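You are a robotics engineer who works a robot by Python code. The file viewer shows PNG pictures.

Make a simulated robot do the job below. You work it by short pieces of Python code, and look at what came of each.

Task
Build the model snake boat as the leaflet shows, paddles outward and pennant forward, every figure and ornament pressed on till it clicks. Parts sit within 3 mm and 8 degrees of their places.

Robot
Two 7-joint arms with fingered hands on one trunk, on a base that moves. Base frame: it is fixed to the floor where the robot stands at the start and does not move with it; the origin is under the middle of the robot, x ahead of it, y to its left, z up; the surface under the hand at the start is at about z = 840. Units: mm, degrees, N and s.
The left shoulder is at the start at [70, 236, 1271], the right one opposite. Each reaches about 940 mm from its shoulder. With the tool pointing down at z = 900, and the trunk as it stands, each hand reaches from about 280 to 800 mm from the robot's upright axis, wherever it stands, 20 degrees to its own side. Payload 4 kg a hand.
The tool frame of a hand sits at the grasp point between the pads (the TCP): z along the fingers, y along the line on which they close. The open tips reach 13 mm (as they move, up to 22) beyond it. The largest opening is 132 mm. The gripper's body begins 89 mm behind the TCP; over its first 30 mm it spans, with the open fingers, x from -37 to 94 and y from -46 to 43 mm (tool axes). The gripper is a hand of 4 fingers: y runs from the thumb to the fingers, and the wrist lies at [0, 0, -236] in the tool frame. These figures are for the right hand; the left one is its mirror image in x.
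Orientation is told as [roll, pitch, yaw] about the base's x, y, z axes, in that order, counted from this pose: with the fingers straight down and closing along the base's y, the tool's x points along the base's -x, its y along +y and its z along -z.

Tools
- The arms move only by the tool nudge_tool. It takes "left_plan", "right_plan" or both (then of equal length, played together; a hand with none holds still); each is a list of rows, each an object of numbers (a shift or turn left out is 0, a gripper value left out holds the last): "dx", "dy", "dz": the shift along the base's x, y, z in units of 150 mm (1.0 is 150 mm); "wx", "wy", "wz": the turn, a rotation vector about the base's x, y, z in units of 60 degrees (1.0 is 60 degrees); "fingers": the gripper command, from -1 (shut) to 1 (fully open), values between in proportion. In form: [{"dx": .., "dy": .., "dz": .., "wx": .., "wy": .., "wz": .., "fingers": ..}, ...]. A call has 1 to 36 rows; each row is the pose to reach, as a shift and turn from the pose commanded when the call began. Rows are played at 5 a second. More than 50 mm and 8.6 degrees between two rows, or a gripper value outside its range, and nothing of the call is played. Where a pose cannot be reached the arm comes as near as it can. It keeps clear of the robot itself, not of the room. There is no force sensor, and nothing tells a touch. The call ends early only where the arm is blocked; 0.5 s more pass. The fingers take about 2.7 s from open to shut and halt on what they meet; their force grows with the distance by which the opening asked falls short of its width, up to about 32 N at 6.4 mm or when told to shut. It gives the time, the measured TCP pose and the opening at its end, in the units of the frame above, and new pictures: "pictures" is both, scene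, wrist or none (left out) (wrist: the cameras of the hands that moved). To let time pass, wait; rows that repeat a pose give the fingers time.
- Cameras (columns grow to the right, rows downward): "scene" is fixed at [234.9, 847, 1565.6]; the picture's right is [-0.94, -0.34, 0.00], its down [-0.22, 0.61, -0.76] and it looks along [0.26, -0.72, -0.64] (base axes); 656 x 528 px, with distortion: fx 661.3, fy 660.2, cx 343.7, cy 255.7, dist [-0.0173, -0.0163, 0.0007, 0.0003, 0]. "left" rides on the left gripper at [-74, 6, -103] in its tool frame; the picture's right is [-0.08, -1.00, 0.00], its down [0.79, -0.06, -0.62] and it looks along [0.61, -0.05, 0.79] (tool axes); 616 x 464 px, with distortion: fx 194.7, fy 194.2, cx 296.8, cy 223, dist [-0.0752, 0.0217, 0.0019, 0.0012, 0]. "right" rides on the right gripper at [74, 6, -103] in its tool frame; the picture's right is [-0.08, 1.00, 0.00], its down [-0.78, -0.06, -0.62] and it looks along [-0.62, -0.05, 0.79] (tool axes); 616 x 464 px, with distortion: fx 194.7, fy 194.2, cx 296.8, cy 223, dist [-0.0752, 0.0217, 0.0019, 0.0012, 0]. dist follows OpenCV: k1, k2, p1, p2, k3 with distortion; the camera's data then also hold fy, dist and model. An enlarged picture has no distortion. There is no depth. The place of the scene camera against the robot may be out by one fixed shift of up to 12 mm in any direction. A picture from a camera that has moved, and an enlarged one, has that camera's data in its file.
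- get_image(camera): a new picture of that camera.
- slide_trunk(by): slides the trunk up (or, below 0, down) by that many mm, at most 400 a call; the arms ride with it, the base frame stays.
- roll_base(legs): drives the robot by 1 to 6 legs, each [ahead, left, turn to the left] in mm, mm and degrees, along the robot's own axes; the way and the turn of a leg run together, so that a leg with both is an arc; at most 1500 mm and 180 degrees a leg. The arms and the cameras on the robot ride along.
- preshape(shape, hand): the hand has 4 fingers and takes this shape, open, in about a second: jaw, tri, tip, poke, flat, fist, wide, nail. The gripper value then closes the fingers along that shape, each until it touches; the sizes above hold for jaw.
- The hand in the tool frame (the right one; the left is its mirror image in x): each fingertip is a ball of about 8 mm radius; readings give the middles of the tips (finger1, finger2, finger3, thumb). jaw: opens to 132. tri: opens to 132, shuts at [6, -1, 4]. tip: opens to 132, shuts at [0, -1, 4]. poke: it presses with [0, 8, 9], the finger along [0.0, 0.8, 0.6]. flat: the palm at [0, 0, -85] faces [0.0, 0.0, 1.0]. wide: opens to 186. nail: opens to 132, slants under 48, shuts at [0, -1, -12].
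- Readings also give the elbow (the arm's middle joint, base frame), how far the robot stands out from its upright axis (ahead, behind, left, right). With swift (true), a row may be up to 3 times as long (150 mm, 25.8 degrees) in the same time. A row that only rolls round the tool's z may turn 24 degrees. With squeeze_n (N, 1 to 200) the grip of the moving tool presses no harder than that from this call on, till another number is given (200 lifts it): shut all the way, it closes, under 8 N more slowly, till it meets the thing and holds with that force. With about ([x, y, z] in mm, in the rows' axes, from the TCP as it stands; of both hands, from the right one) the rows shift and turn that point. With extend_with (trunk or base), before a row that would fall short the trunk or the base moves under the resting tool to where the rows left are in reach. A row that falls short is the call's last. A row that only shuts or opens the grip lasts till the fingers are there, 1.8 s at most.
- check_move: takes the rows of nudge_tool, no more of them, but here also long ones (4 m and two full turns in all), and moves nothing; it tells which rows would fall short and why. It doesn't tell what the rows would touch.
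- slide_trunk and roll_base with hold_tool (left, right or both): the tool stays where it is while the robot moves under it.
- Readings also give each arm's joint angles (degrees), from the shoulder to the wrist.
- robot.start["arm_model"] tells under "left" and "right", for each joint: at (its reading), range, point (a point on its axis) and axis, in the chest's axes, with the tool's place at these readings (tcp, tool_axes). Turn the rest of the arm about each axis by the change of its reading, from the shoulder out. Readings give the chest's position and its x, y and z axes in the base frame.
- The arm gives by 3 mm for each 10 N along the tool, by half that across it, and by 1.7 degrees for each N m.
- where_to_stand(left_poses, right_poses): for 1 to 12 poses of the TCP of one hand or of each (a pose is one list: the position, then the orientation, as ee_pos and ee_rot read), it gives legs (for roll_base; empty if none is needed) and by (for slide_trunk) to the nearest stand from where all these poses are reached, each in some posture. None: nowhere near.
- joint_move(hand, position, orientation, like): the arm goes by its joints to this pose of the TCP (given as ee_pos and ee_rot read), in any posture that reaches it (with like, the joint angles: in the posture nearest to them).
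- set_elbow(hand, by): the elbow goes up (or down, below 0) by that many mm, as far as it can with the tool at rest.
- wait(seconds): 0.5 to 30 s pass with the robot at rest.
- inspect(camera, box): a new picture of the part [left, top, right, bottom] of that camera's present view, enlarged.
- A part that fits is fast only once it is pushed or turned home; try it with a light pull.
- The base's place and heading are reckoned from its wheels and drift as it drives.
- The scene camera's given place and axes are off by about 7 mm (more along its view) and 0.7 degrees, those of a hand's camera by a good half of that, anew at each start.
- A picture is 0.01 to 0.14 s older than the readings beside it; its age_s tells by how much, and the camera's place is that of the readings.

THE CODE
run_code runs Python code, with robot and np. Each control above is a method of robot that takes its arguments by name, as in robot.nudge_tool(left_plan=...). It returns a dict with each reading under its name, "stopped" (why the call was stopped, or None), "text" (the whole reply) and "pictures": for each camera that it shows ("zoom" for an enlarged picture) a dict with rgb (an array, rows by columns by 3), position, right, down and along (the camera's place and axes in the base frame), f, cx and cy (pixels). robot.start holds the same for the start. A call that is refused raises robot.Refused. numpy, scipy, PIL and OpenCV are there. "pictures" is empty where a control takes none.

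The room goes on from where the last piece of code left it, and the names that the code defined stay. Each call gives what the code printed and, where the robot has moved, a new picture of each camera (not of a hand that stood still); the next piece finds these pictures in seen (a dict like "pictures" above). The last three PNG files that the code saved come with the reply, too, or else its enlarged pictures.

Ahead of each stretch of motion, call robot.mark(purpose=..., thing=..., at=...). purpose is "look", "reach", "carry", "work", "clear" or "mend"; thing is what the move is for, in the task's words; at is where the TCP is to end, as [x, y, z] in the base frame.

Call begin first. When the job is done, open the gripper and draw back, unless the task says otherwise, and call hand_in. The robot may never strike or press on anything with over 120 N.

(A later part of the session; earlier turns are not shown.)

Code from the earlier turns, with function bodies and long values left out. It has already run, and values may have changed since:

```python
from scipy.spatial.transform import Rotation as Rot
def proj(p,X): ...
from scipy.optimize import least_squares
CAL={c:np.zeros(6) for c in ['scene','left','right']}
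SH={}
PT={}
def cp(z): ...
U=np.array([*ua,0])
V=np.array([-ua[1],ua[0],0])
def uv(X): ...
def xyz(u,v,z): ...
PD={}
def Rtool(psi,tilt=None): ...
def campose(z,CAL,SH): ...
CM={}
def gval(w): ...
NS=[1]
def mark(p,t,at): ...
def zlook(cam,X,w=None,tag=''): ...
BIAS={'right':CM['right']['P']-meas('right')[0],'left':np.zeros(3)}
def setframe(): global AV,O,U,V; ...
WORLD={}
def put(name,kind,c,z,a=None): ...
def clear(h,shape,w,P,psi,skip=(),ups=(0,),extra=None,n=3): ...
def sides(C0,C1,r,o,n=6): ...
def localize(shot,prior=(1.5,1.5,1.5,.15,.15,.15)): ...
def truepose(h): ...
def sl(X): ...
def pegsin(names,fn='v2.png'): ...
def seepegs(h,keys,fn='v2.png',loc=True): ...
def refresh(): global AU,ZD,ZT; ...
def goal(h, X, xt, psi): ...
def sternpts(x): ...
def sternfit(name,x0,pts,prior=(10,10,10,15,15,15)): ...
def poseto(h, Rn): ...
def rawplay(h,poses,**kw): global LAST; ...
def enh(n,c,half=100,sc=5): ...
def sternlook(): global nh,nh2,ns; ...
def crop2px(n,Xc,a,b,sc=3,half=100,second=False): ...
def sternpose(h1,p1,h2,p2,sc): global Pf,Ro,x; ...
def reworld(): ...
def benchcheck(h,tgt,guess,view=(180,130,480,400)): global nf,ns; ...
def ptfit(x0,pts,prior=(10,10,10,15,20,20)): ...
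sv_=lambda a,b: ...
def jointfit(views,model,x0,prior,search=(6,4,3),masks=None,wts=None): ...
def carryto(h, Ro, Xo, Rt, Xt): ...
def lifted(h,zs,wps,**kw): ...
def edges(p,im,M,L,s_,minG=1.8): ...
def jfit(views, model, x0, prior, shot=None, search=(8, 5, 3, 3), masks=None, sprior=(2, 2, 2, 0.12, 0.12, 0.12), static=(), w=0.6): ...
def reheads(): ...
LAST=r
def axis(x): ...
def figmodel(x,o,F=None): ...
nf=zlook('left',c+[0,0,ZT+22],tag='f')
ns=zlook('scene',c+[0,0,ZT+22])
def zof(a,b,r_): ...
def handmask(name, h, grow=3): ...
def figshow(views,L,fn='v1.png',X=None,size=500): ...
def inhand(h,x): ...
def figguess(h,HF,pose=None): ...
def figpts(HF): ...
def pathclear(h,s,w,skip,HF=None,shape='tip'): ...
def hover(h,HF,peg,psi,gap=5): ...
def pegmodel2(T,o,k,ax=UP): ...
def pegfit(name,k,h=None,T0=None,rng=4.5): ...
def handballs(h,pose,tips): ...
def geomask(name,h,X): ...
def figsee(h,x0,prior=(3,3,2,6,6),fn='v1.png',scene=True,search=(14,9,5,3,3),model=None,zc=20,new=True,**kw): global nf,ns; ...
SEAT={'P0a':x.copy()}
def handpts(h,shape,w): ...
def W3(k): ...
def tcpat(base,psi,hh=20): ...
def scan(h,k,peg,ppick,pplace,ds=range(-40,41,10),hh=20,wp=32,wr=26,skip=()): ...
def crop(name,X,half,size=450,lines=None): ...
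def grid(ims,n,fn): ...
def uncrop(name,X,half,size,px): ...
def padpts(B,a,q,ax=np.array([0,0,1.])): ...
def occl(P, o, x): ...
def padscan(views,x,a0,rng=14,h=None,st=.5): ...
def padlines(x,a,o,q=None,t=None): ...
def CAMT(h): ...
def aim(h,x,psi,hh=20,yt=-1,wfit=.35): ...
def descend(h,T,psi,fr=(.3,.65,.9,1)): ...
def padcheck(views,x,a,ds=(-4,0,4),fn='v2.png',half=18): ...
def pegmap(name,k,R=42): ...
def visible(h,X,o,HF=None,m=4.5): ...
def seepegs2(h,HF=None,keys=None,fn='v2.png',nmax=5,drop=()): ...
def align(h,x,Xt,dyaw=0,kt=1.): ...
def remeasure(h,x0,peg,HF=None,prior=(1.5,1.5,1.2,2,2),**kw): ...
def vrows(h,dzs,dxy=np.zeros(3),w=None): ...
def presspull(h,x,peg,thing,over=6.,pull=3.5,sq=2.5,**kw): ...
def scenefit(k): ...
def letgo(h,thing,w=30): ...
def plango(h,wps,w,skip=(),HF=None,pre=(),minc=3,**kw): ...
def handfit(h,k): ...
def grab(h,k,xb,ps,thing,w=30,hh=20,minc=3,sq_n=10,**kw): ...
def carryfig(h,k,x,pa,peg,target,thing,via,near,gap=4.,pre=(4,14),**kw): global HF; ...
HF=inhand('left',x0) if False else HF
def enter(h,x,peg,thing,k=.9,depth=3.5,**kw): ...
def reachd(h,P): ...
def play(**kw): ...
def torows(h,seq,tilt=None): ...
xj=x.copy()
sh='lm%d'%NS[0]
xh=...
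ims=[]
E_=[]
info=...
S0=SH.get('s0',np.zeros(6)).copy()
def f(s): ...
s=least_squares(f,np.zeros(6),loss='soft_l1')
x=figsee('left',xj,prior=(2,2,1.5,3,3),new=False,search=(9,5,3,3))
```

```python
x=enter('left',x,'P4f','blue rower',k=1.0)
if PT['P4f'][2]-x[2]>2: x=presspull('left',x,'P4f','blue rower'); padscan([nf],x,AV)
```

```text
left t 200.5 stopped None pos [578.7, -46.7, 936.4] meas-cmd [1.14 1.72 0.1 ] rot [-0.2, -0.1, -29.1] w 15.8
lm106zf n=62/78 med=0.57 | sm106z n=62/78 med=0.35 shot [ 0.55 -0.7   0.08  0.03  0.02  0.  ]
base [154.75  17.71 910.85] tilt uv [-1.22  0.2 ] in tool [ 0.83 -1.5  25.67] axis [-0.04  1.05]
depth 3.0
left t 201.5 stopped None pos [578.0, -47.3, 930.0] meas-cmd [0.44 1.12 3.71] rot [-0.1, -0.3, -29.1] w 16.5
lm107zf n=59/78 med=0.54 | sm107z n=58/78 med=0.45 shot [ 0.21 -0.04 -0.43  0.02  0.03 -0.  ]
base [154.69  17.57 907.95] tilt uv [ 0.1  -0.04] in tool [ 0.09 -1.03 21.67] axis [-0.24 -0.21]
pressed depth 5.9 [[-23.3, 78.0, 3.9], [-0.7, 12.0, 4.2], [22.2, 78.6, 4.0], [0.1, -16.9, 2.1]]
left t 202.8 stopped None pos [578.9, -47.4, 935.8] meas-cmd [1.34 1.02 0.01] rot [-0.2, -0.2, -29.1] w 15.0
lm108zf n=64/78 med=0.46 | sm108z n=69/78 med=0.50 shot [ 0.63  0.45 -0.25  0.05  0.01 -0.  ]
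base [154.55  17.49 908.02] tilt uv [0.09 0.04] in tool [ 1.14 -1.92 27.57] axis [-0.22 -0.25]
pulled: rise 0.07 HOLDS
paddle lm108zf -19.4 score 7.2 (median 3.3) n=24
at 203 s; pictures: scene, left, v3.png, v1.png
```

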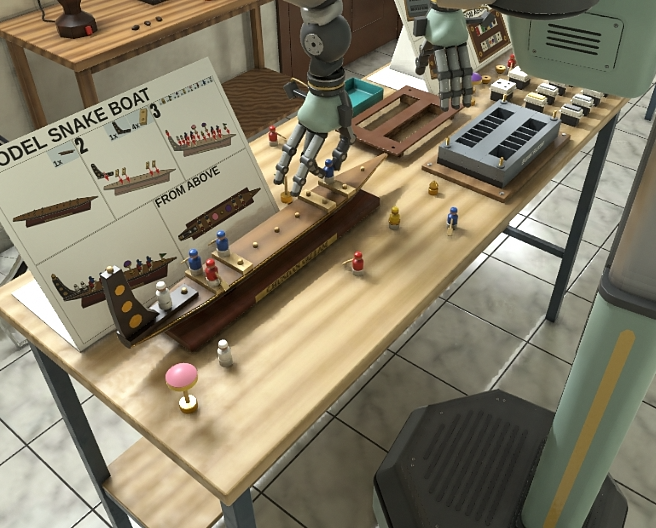

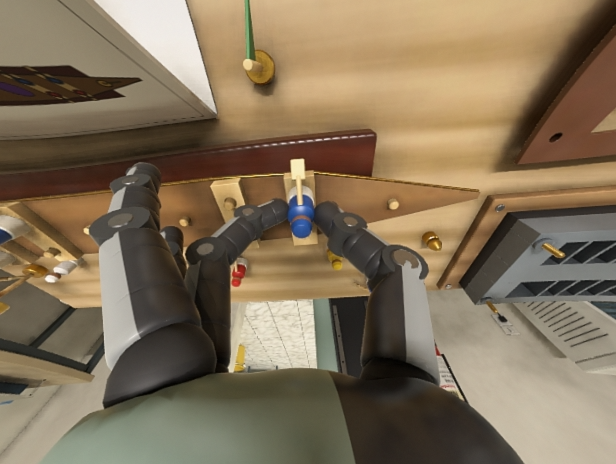

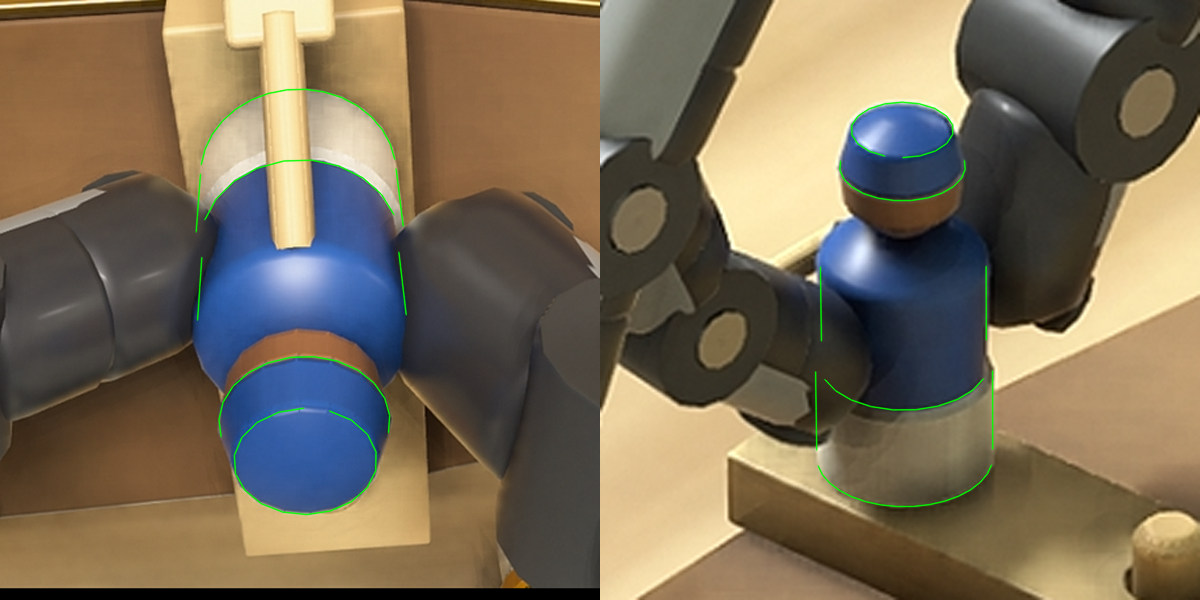

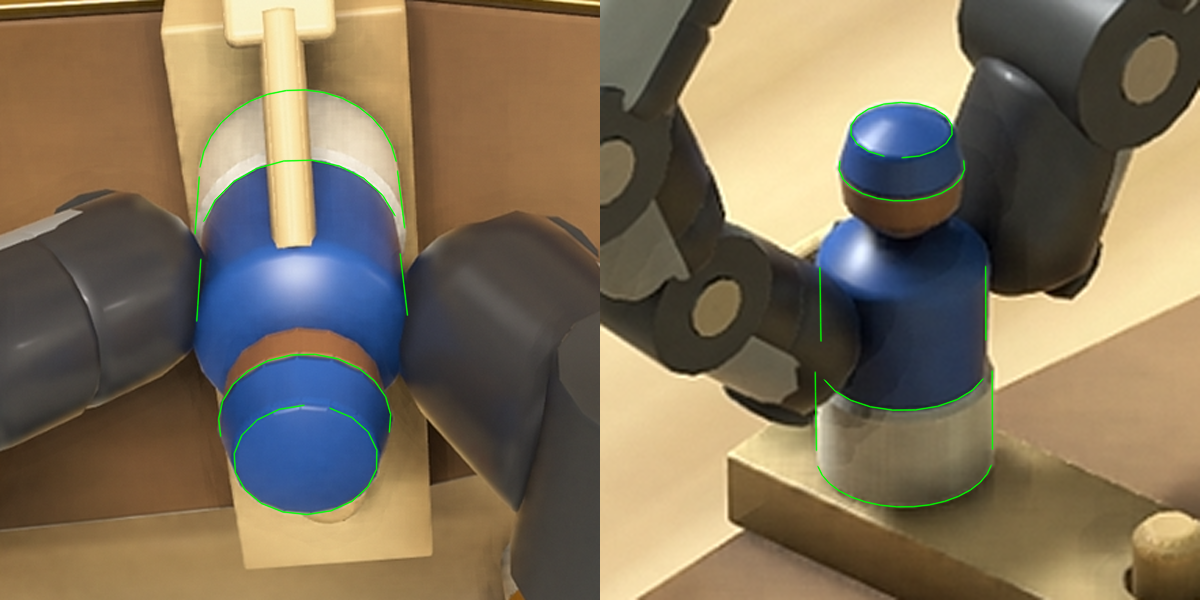

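```python
SEAT['P4f']=x.copy(); put('Bl1','fig',PT['P4f'],907,AV)
seepegs2('left',HF,fn='v3.png')
PENL=zlook('left',W3('pen')+[0,0,40],w=150,tag='pen'); PENS=zlook('scene',W3('pen')+[0,0,30],tag='pen'); FINL=zlook('left',W3('Fin')+[0,0,14],tag='fin'); FINS=zlook('scene',W3('Fin')+[0,0,14],tag='fin')
grid([crop(PENL,W3('pen')+[0,0,40],40,600),crop(PENS,W3('pen')+[0,0,30],45,600),crop(FINL,W3('Fin')+[0,0,14],22,600),crop(FINS,W3('Fin')+[0,0,14],22,600)],2,'v1.png')
```

```text
joint shift [ 0.7 -0.1 -0.9]
localize lm108 [ 0.71  0.11 -0.75 -0.06 -0.    0.05] res {'P3f': [-0.5, -0.3], 'Ppen': [0.2, 0.3], 'Ppur': [-0.0, -0.8], 'Ppink': [0.3, 0.7]}
at 203 s; pictures: v3.png, v1.png
```

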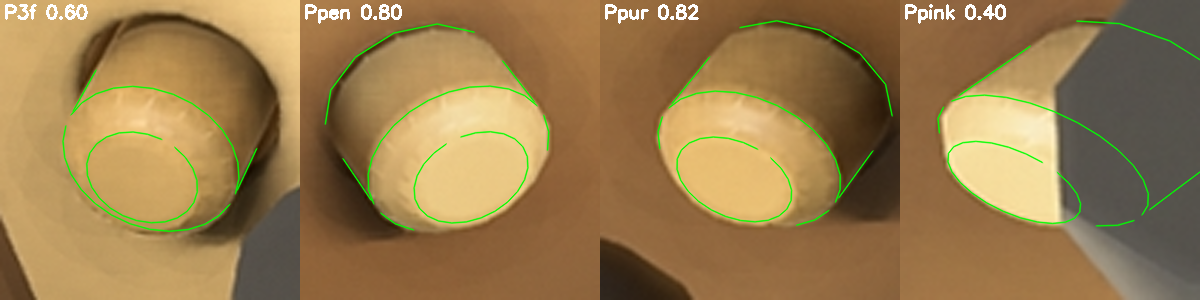

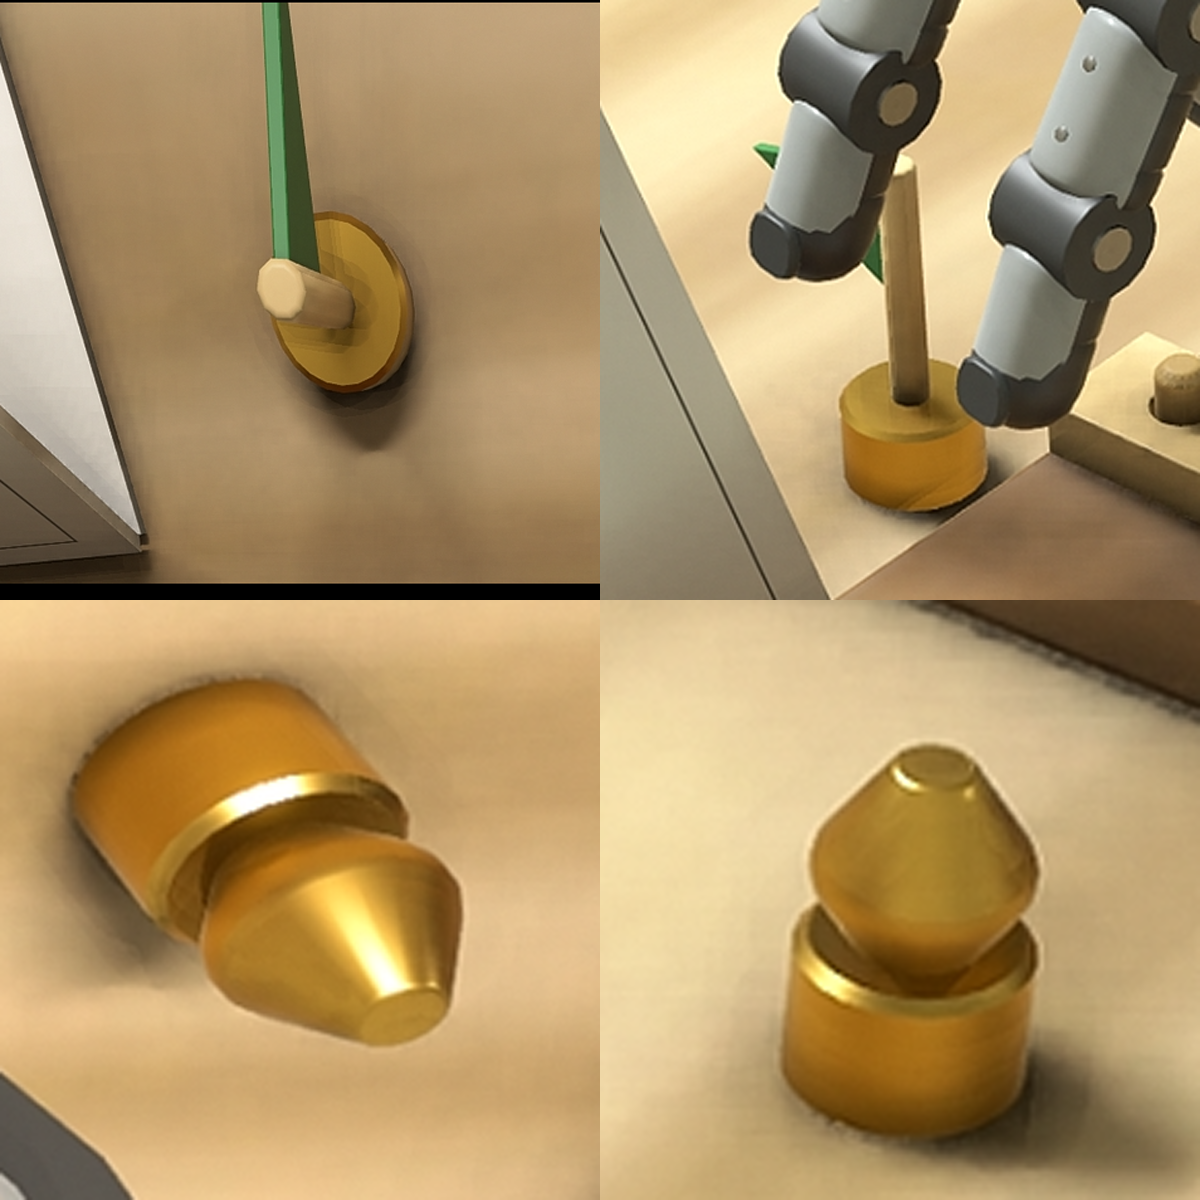

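```python
ps=PD['R1']+25; G=tcpat(W3('R1'),ps,20.5)+BIAS['left']; P0=CM['left']['P']; a0=CM['left']['psi']
sq=plango('left',[(P0+[0,0,50],a0),(G+[0,0,98]+U*10+V*15,ps),(G+[0,0,35],ps)],32,skip=('P4f',))
letgo('left','blue rower',32)
mark('reach','red rower',G); play(left=sq,tilt=[0,0,0])
print(LAST['left_fingertips'])
seepegs2('left')
xb=figsee('left',np.r_[W3('R1'),0,0],prior=(1.5,1.5,.3,.1,.1)); padscan([nf,ns],xb,PD['R1'])
```

```text
9 rows
clearance [(9.7, 'Bl1'), (21.1, 'Bl1'), (30.5, 'Bl1'), (51.9, 'Bl1'), (59.7, 'D'), (66.9, 'R1'), (39.9, 'R1'), (20.0, 'R1'), (13.2, 'R1')]
left t 204.5 stopped None pos [578.6, -47.7, 936.6] meas-cmd [ 1.04  0.72 -0.19] rot [-0.2, -0.2, -29.1] w 30.0
left t 207.5 rows 9 stopped None pos [474.8  95.  902.3] meas-cmd [0.77 0.34 0.36] rot [0.1, 0.1, 6.1] w 30.0 q [80, 34, -121, 129, -65, -29, -73]
[[-22.7, 102.3, -11.8], [-0.5, 23.6, 6.2], [22.2, 101.5, -12.4], [0.1, -26.2, 4.6]]
joint shift [ 0.7  0.3 -0.3]
localize lm110 [ 0.71  0.41 -0.34  0.01 -0.01  0.01] res {'P3n': [-0.0, -0.1]}
lm110zf n=77/78 med=0.54 | sm110z n=11/78 med=0.20 | pegs [-0. -0.] shot [ 0.67  1.01  0.14 -0.02  0.    0.  ]
base [  52.53 -126.22  841.3 ] tilt uv [0.02 0.01] in tool [ 0.89 -1.07 61.15] axis [0.11 0.06]
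paddle lm110zf -17.3 score 8.1 (median 3.4) n=36
paddle sm110z -31.3 score 8.4 (median 7.6) n=30
at 207 s; pictures: scene, left, v2.png, v1.png
```

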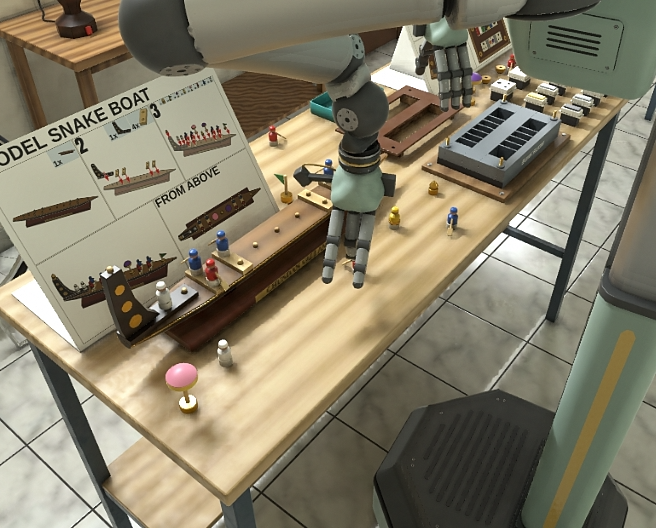

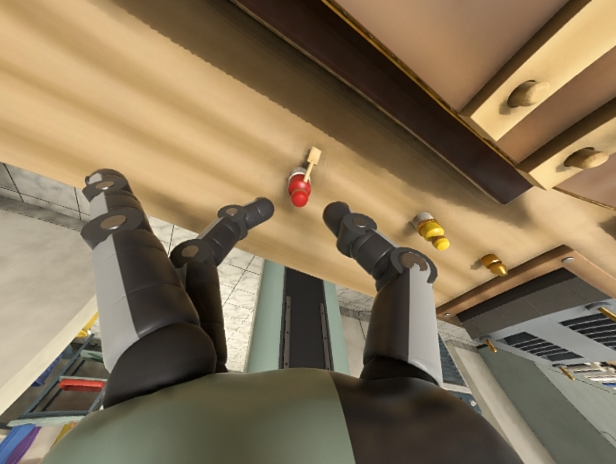

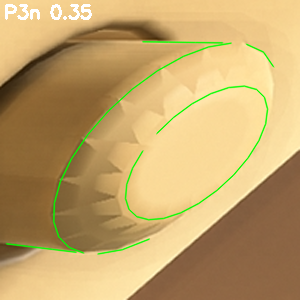

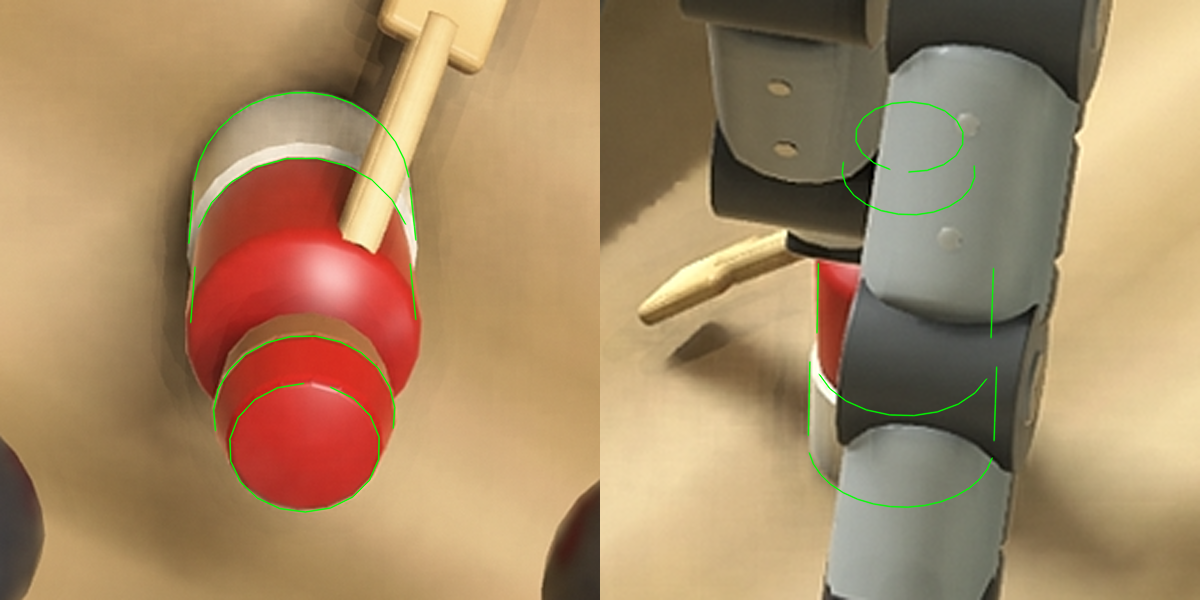

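```python
x=grab('left','R1',xb,ps,'red rower',w=32,hh=20.7); pa=padscan([nf],x,-17.3)
```

```text
in tool [ 0.89 -1.07 61.15] -> [ 0.76 -1.05 60.85]
clearance [(62.4, 'D'), (57.0, 'plinth'), (53.8, 'plinth'), (52.7, 'plinth')]
left t 211.1 rows 1 stopped None pos [475.   93.4 866.4] meas-cmd [ 1.84 -1.2   0.31] rot [0.0, 0.1, 6.1] w 14.2 q [76, 33, -123, 124, -60, -32, -79]
[[-23.3, 86.6, 0.5], [0.2, 12.7, 5.1], [22.8, 81.4, 1.2], [-0.4, -17.1, 2.7]]
lm112zf n=61/78 med=0.39 | sm112z n=6/78 med=0.39 shot [ 0.77  1.5   0.59  0.01 -0.   -0.  ]
base [  52.89 -126.89  841.27] tilt uv [ 0.25 -0.5 ] in tool [ 1.91  0.06 25.72] axis [ 0.65 -0.01]
paddle lm112zf -18.8 score 7.5 (median 3.2) n=29
at 211 s; pictures: scene, left, v1.png
```

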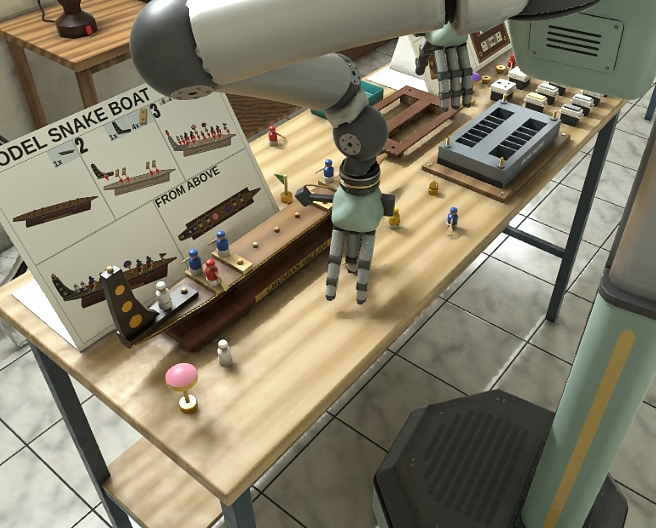

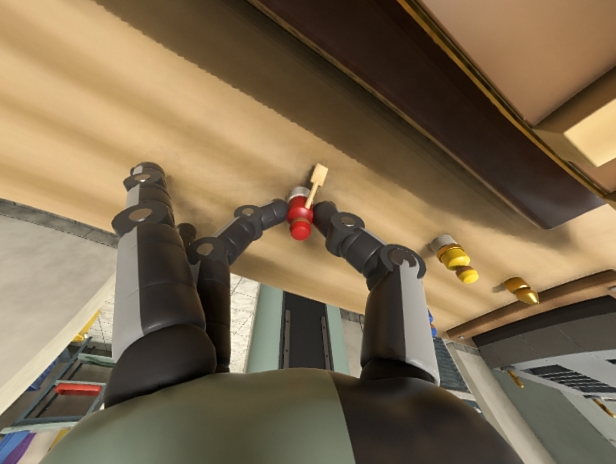

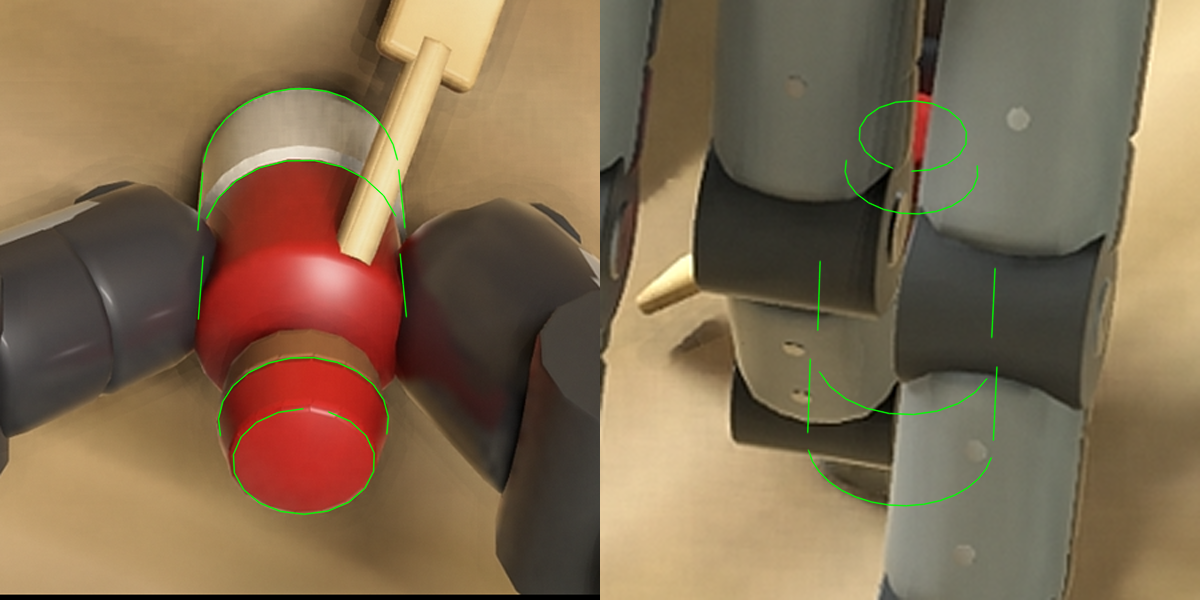

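```python
x=carryfig('left','R1',x,-18.8,'P2n',AV+180,'red rower',lambda P0,a0,H,ps:[(xyz(35,-118,925),a0+35),(xyz(-35,-80,965),a0+115),(H+[0,0,26],ps)],180)
pa=padscan([nf,ns],x,AV+180)
```

```text
psi 186.21826874559767
26 rows
clearance [(57.3, 'plinth'), (60.8, 'plinth'), (59.2, 'D'), (56.4, 'D'), (56.8, 'hull'), (56.2, 'hull'), (56.7, 'hull'), (57.0, 'hull'), (55.5, 'hull'), (54.3, 'hull'), (53.7, 'hull'), (54.0, 'hull'), (54.7, 'hull'), (54.4, 'hull'), (52.8, 'hull'), (51.3, 'hull'), (49.6, 'hull'), (47.9, 'hull'), (46.3, 'hull'), (43.1, 'B'), (38.3, 'B'), (36.3, 'B'), (33.4, 'Bl3'), (23.8, 'Bl3'), (18.6, 'Bl3'), (11.9, 'B')]
left t 216.9 rows 26 stopped None pos [625.4 204.1 945. ] meas-cmd [0.81 1.33 0.99] rot [-0.1, 0.0, -173.7] w 13.9 q [84, 57, -108, 114, -70, -13, 72]
joint shift [-0.5 -1.9 -1.7]
localize lm113 [-0.38 -1.98 -1.79 -0.01  0.02  0.02] res {'Ppink': [-0.2, -0.5], 'Pyel': [-0.3, -0.0], 'Ppur': [0.3, 0.2]}
lm113zf n=37/78 med=1.23 | sm113z n=31/78 med=0.60 | pegs [ 0.   0.3 -0.2  0.3  0.1 -0.1] shot [-0.63 -2.02 -2.04 -0.05 -0.05  0.08]
base [-99.87 -18.61 917.87] tilt uv [-0.63  2.06] in tool [ 1.05 -2.14 25.14] axis [2.17 0.26]
off peg uv [ 0.24 -0.56  3.37]
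paddle lm113zf 156.6 score 3.4 (median 2.2) n=30
paddle sm113z 159.1 score 5.9 (median 3.4) n=40
at 217 s; pictures: scene, left, v2.png, v1.png
```

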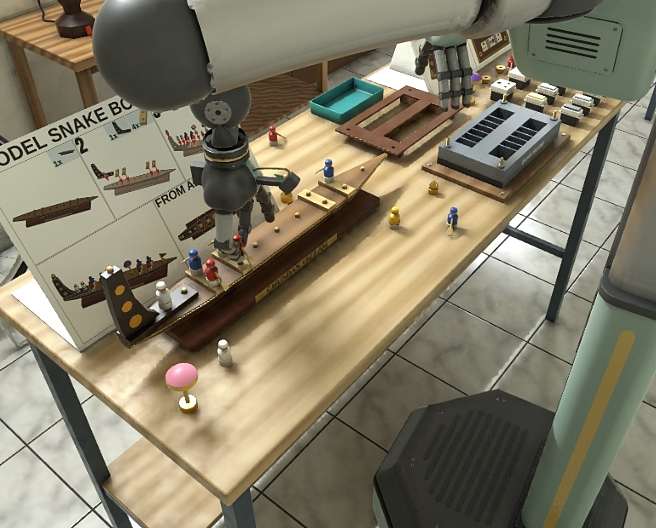

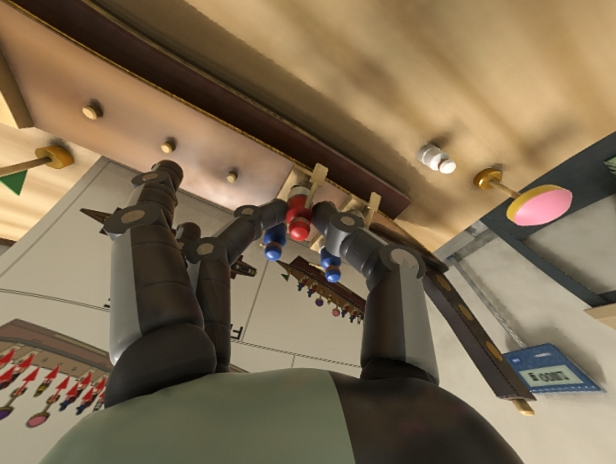

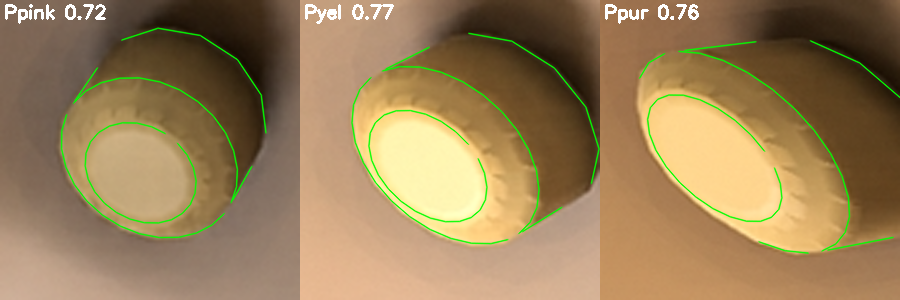

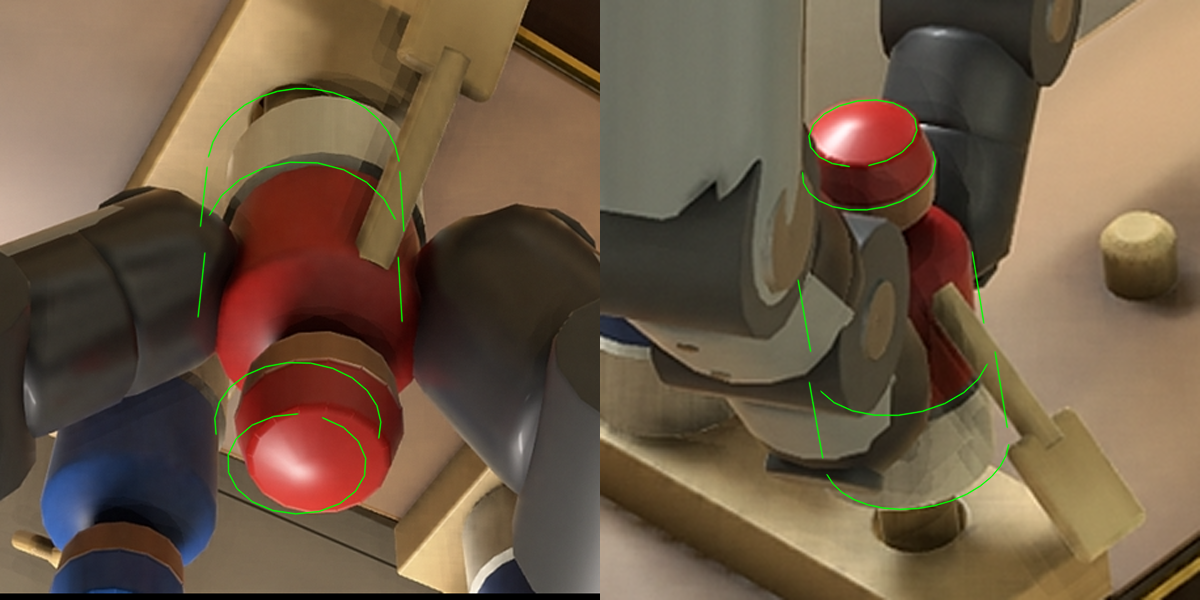

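```python
def multistart(h,v,x0,model,zc=20,offs=(-2.5,0,2.5),tilts=(0,)):
    P,R=truepose(h); best=None; M={v:geomask(v,h,x0[:3]+[0,0,zc])}
    for a in offs:
        for b in offs:
          for t in tilts:
            xs=x0.copy(); xs[:3]+=R@[a*.8,b,0]; xs[3:5]+=(R@[0,t,0])[:2]
            xx,info=jfit([v],model,xs,np.array([3,3,1.5,4,4.]),masks=M,search=(14,7,3)); n,N=map(int,info.split()[1][2:].split('/')); med=float(info.split()[2][4:]); sc=n/N-med*.3
            if best is None or sc>best[0]: best=(sc,xx,info)
    return best[1]
_figsee0=figsee
def figsee(h,x0,prior=(3,3,2,6,6),ms=False,**kw):
    global nf,ns
    if ms:
        zc=kw.get('zc',20)
        if kw.get('new',True): nf=zlook(h,x0[:3]+[0,0,zc],tag='f'); ns=zlook('scene',x0[:3]+[0,0,zc])
        x0=multistart(h,nf,x0,kw.get('model') or figmodel,zc); kw['new']=False
    return _figsee0(h,x0,prior=prior,**kw)
localize('lm113'); x=figsee('left',x,prior=(2,2,1.5,3,3),ms=True,new=False); print(uv(PT['P2n'])); pa=padscan([nf,ns],x,AV+180)
def carryfig(h,k,x,pa,peg,target,thing,via,near,gap=4.,pre=(4,14),own=False,**kw):
    global HF
    HF=inhand(h,x); HF['pd']=pa-CM[h]['psi']
    if not own: HF['p']=HF['p']*[.3,.3,.6]+np.array([0,-1.5,24.3])*[.7,.7,.4]
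    psi=(target-HF['pd']-near+180)%360-180+near; H=hover(h,HF,peg,psi,gap)+BIAS[h]; print('psi',psi)
    WORLD.pop(k,None); sq=plango(h,via(CM[h]['P'].copy(),CM[h]['psi'],H,psi)+[(H,psi)],18,skip=(peg,),HF=HF,pre=pre)
    mark('carry',thing,H); play(**{h:sq})
    seepegs2(h,HF,drop=(peg,)); x=figsee(h,figguess(h,HF,truepose(h)),prior=(2,2,1.5,3,3),ms=True,**kw); print('off peg uv',np.array([(x[:3]-PT[peg])@U,(x[:3]-PT[peg])@V,x[2]-PT[peg][2]])); return x
```

```text
localize lm113 [-0.38 -1.98 -1.79 -0.01  0.02  0.02] res {'Ppink': [-0.2, -0.5], 'Pyel': [-0.3, -0.0], 'Ppur': [0.3, 0.2]}
lm113zf n=59/78 med=0.88 | sm113z n=36/78 med=0.44 | pegs [ 0.1 -1.8  0.  -0.6  0.   0.2] shot [-0.41 -2.26 -1.41  0.14 -0.01 -0.02]
base [-102.09  -19.01  919.37] tilt uv [1.09 0.63] in tool [ 1.46 -4.27 24.28] axis [0.13 1.01]
[-100.11  -18.04  914.5 ]
paddle lm113zf 161.6 score 4.1 (median 2.1) n=29
paddle sm113z 162.1 score 5.9 (median 3.5) n=40
at 217 s; pictures: v1.png
```

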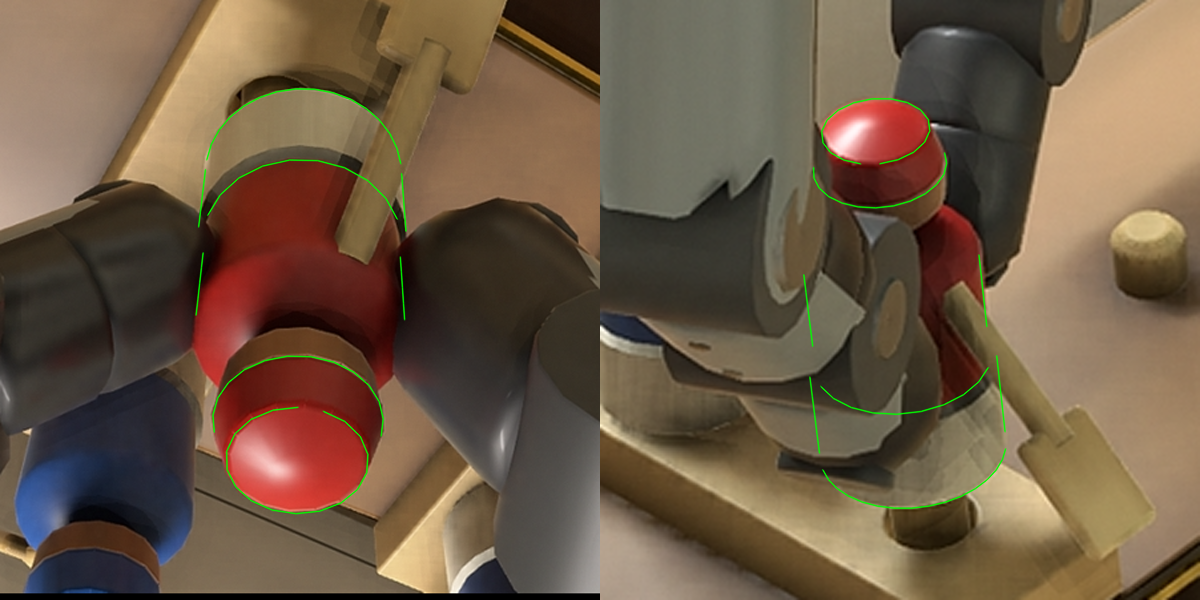

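```python
x0=align('left',x,PT['P2n']+[0,0,2.0],kt=.7)
x=remeasure('left',x0,'P2n',HF,ms=True)
```

```text
left t 217.6 stopped None pos [625.8, 201.4, 942.5] meas-cmd [1.01 0.45 1.3 ] rot [0.8, -0.3, -173.8] w 13.9
joint shift [-0.7 -0.3  0.5]
localize lm114 [-0.49 -0.58  0.09 -0.02  0.01 -0.01] res {'Ppink': [0.1, -0.2], 'Pyel': [-0.2, 0.3], 'Ppur': [0.0, -0.1]}
lm114zf n=60/78 med=0.67 | sm114z n=37/78 med=0.47 | pegs [ 0.1 -1.2  0.1  0.   0.   0. ] shot [-0.61 -0.86  0.53  0.14 -0.02 -0.01]
base [-99.95 -17.46 916.81] tilt uv [0.17 0.59] in tool [ 2.03 -3.38 26.22] axis [0.2  1.06]
off peg uv [0.16 0.58 2.31]
at 218 s; pictures: scene, v2.png, v1.png
```

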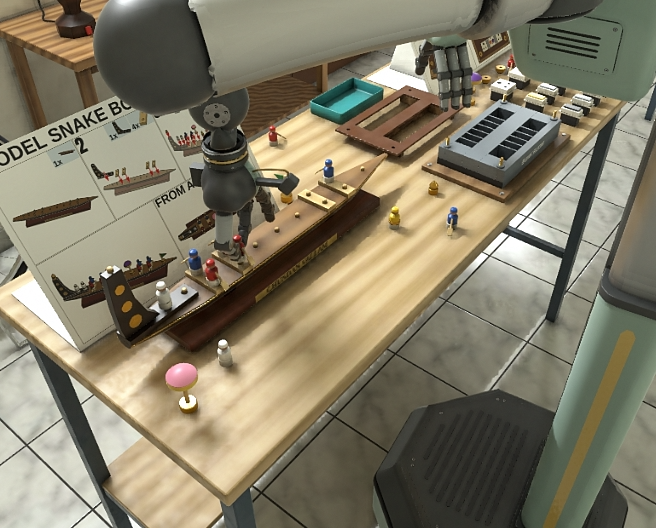

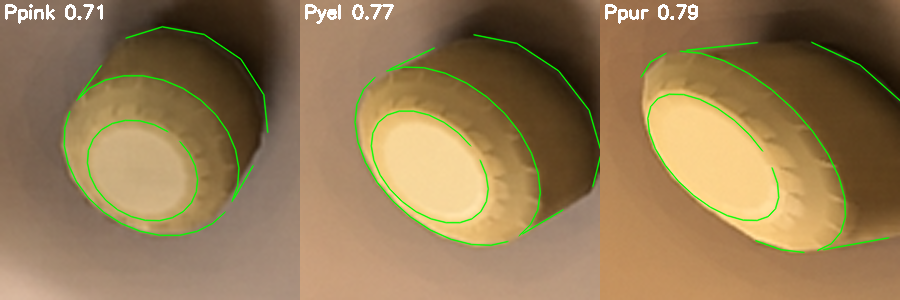

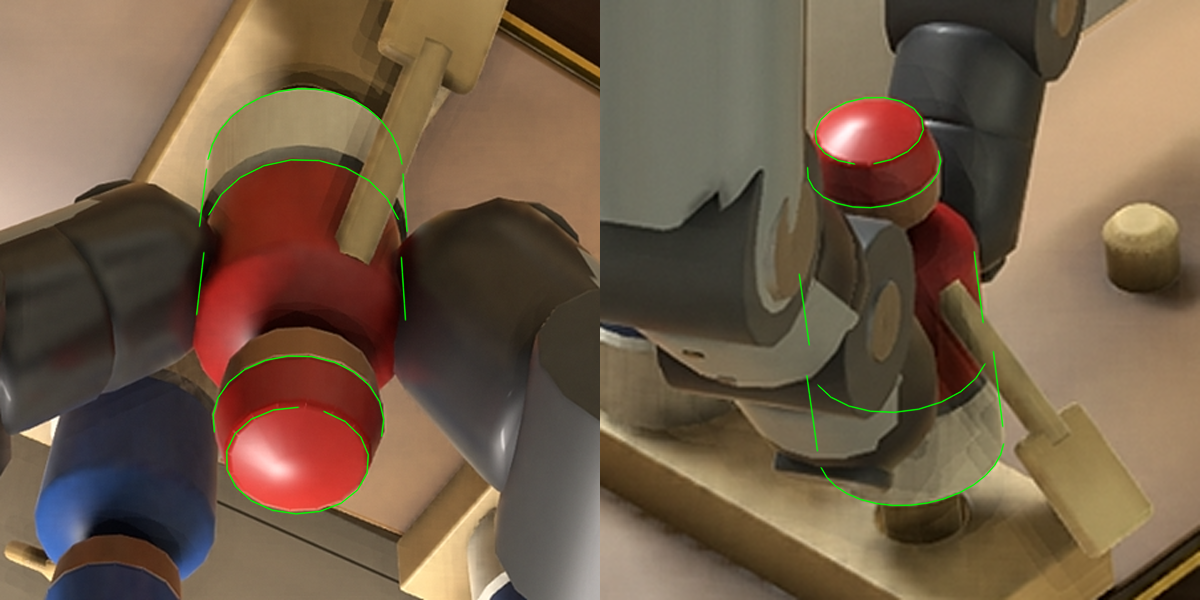

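```python
x=enter('left',x,'P2n','red rower',k=.8,ms=True)
if PT['P2n'][2]-x[2]>2: x=presspull('left',x,'P2n','red rower',ms=True); padscan([nf,ns],x,AV+180)
```

```text
left t 219.0 stopped None pos [624.2, 201.4, 936.5] meas-cmd [-0.19  0.18  1.12] rot [0.8, -0.3, -173.8] w 13.9
lm115zf n=63/78 med=0.59 | sm115z n=39/78 med=0.31 shot [-2.03 -0.42  0.42  0.01 -0.87 -0.  ]
base [-99.79 -18.19 911.08] tilt uv [ 0.88 -0.15] in tool [ 2.39 -3.27 26.92] axis [0.05 1.61]
depth 3.4
left t 220.3 stopped None pos [626.1, 201.0, 929.2] meas-cmd [ 1.71 -0.22  3.4 ] rot [0.8, -0.2, -173.7] w 14.3
lm116zf n=56/78 med=0.85 | sm116z n=36/78 med=0.54 shot [ 0.17 -0.28  0.55  0.02 -0.05 -0.  ]
base [-100.05  -18.23  908.28] tilt uv [0.71 0.93] in tool [ 0.18 -3.92 21.48] axis [0.39 1.82]
pressed depth 6.2 [[-23.4, 77.5, 3.4], [0.2, 12.7, 5.1], [22.5, 78.3, 2.9], [-0.4, -17.1, 2.7]]
left t 221.5 stopped None pos [625.7, 201.7, 935.7] meas-cmd [1.31 0.48 0.4 ] rot [0.9, -0.3, -173.6] w 13.0
lm117zf n=63/78 med=0.73 | sm117z n=39/78 med=0.41 shot [-0.6  -0.97  0.99  0.01 -0.02 -0.  ]
base [-99.66 -17.6  907.65] tilt uv [-0.05  0.5 ] in tool [ 1.88 -3.35 29.02] axis [0.19 1.06]
pulled: rise -0.63 HOLDS
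paddle lm117zf 161.6 score 4.6 (median 2.3) n=28
paddle sm117z 162.1 score 6.5 (median 3.9) n=40
at 221 s; pictures: scene, left, v3.png, v1.png
```

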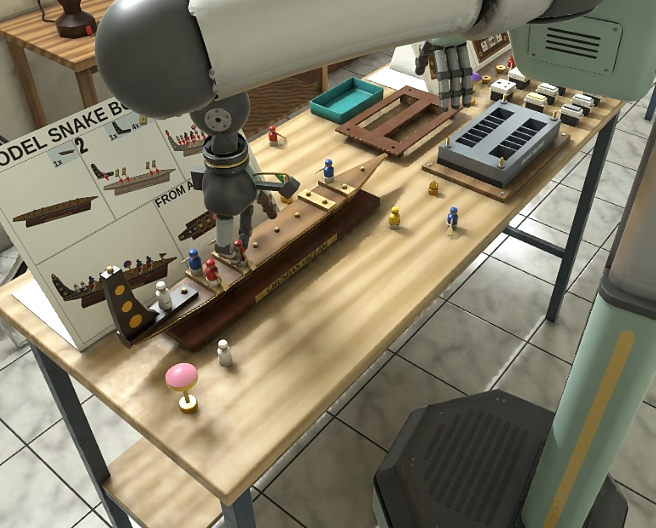

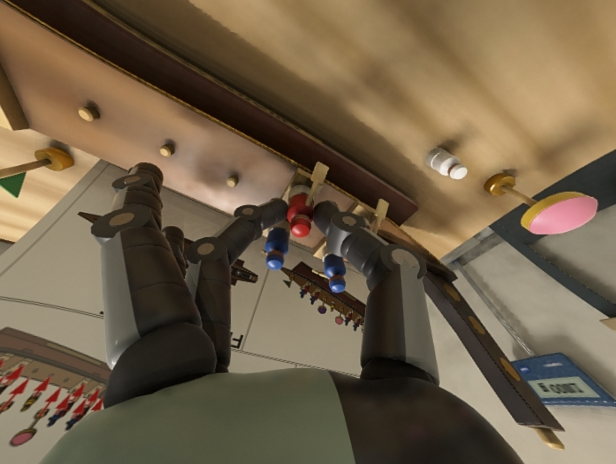

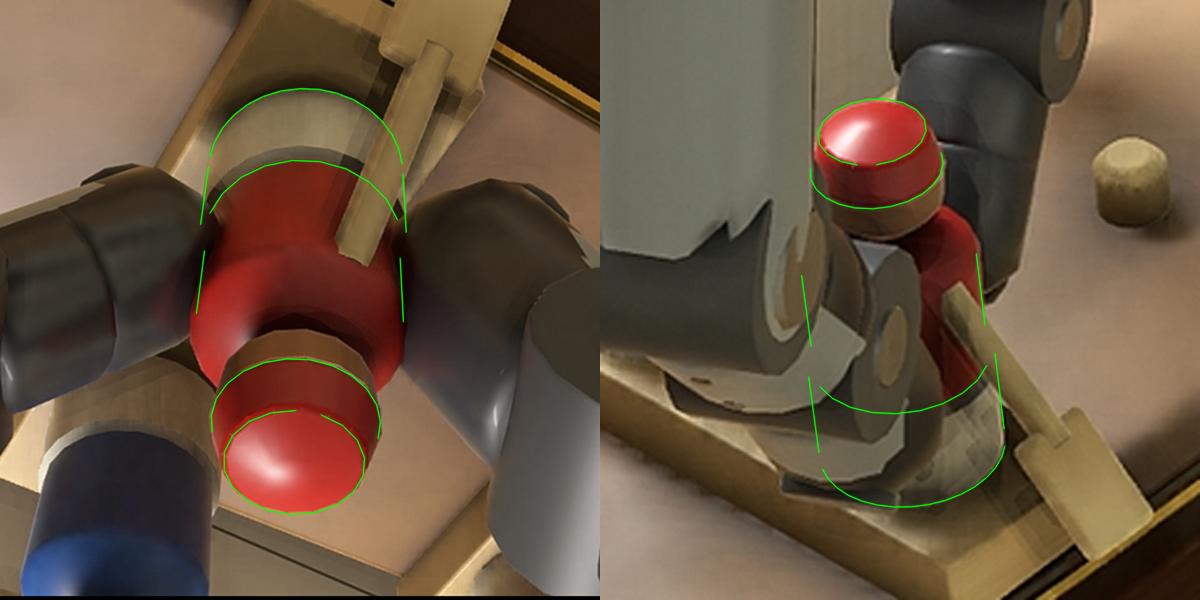

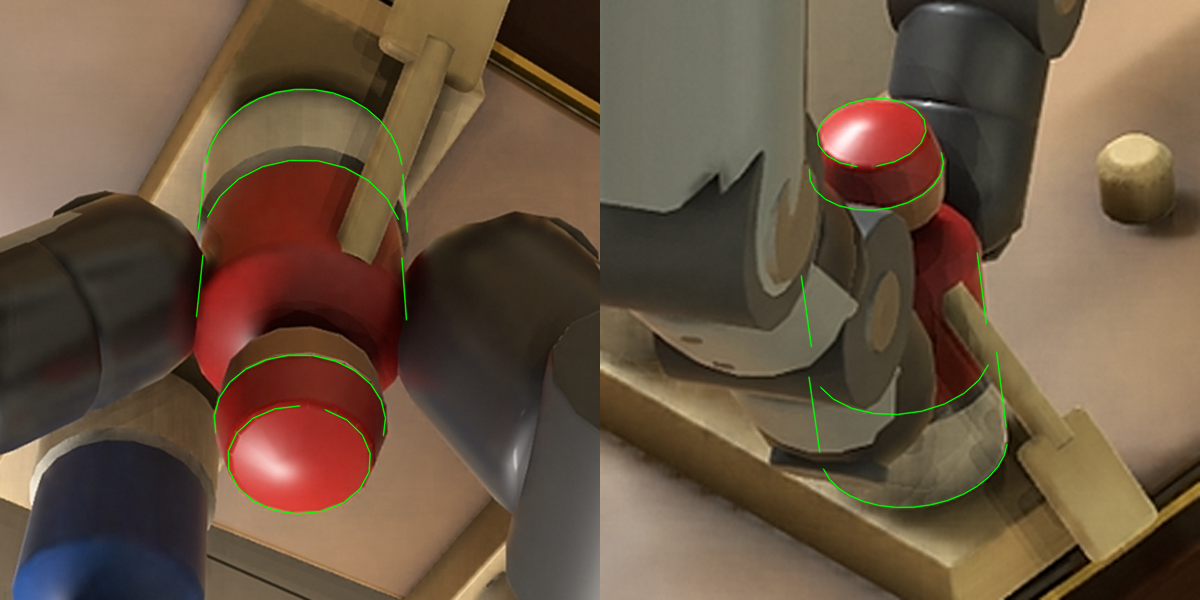

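```python
SEAT['P2n']=x.copy(); put('R1','fig',PT['P2n'],907.4,AV+180)
for k,pg in(('W2','P0a'),('Bl2','P1f'),('R2','P1n'),('Bl3','P2f')): WORLD[k]['c']=PT[pg][:2].copy()
for p_ in range(130,200,10): print('pick',p_,clear('left','tip',32,tcpat(W3('W1'),p_),p_,skip=('W1',),ups=(0,15,30),n=2))
for p_ in range(220,290,10): print('place',p_,clear('left','tip',32,tcpat(PT['P0b']-[0,0,9],p_),p_,skip=('W1','P0b'),ups=(0,15,30),n=3))
```

```text
pick 130 [(23.1, 'plinth'), (27.6, 'pink')]
pick 140 [(17.5, 'pink'), (28.7, 'plinth')]
pick 150 [(9.3, 'pink'), (22.3, 'R2')]
pick 160 [(5.0, 'pink'), (12.8, 'R2')]
pick 170 [(1.9, 'R2'), (4.3, 'plinth')]
pick 180 [(-5.6, 'plinth'), (-3.4, 'R2')]
pick 190 [(-16.9, 'hull'), (-10.3, 'plinth')]
place 220 [(5.5, 'Bl2'), (10.4, 'W2'), (11.6, 'stern')]
place 230 [(11.5, 'Bl2'), (12.6, 'stern'), (13.9, 'leaf')]
place 240 [(12.9, 'leaf'), (13.0, 'stern'), (17.2, 'Bl2')]
place 250 [(13.2, 'stern'), (14.5, 'leaf'), (19.6, 'hull2')]
place 260 [(12.7, 'leaf'), (13.2, 'stern'), (15.7, 'R2')]
place 270 [(10.9, 'R2'), (12.9, 'stern'), (13.1, 'leaf')]
place 280 [(5.2, 'R2'), (12.3, 'stern'), (14.6, 'W2')]
at 221 s; pictures: none, as the robot has not moved
```

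```python
ps=145; G=tcpat(W3('W1'),ps,20.5)+BIAS['left']; P0=CM['left']['P']; a0=CM['left']['psi']
sq=plango('left',[(P0+[0,0,52],a0),(G+[0,0,112]+U*20-V*5,ps+4),(G+[0,0,35],ps)],32,skip=('P2n',),rad=28)
letgo('left','red rower',31)
mark('reach','white helmsman',G); play(left=sq,tilt=[0,0,0])
print(LAST['left_fingertips'])
xb=figsee('left',np.r_[W3('W1'),0,0],prior=(1.5,1.5,.3,.1,.1))
```

```text
9 rows
clearance [(7.2, 'R1'), (21.1, 'R1'), (23.5, 'R1'), (30.1, 'R1'), (36.3, 'R1'), (56.1, 'R1'), (42.5, 'W1'), (19.5, 'W1'), (12.2, 'W1')]
left t 223.4 stopped None pos [625.0, 202.4, 936.9] meas-cmd [0.61 1.18 0.6 ] rot [0.8, -0.2, -173.6] w 31.3
left t 225.7 rows 9 stopped None pos [590.7 336.6 902.2] meas-cmd [1.18 0.36 0.26] rot [0.1, 0.0, 145.1] w 31.3 q [83, 76, -117, 113, -59, -14, 9]
[[-22.8, 102.5, -11.9], [-0.4, 24.1, 5.6], [22.8, 101.7, -12.3], [0.6, -24.7, 2.6]]
lm119zf n=77/78 med=0.50 | sm119z n=78/78 med=0.34 shot [-0.83 -1.1   1.28  0.04  0.01 -0.  ]
base [-214.78  -94.64  841.36] tilt uv [-0.05  0.02] in tool [-0.35 -2.36 62.09] axis [-0.03  0.02]
at 226 s; pictures: scene, left, v1.png
```

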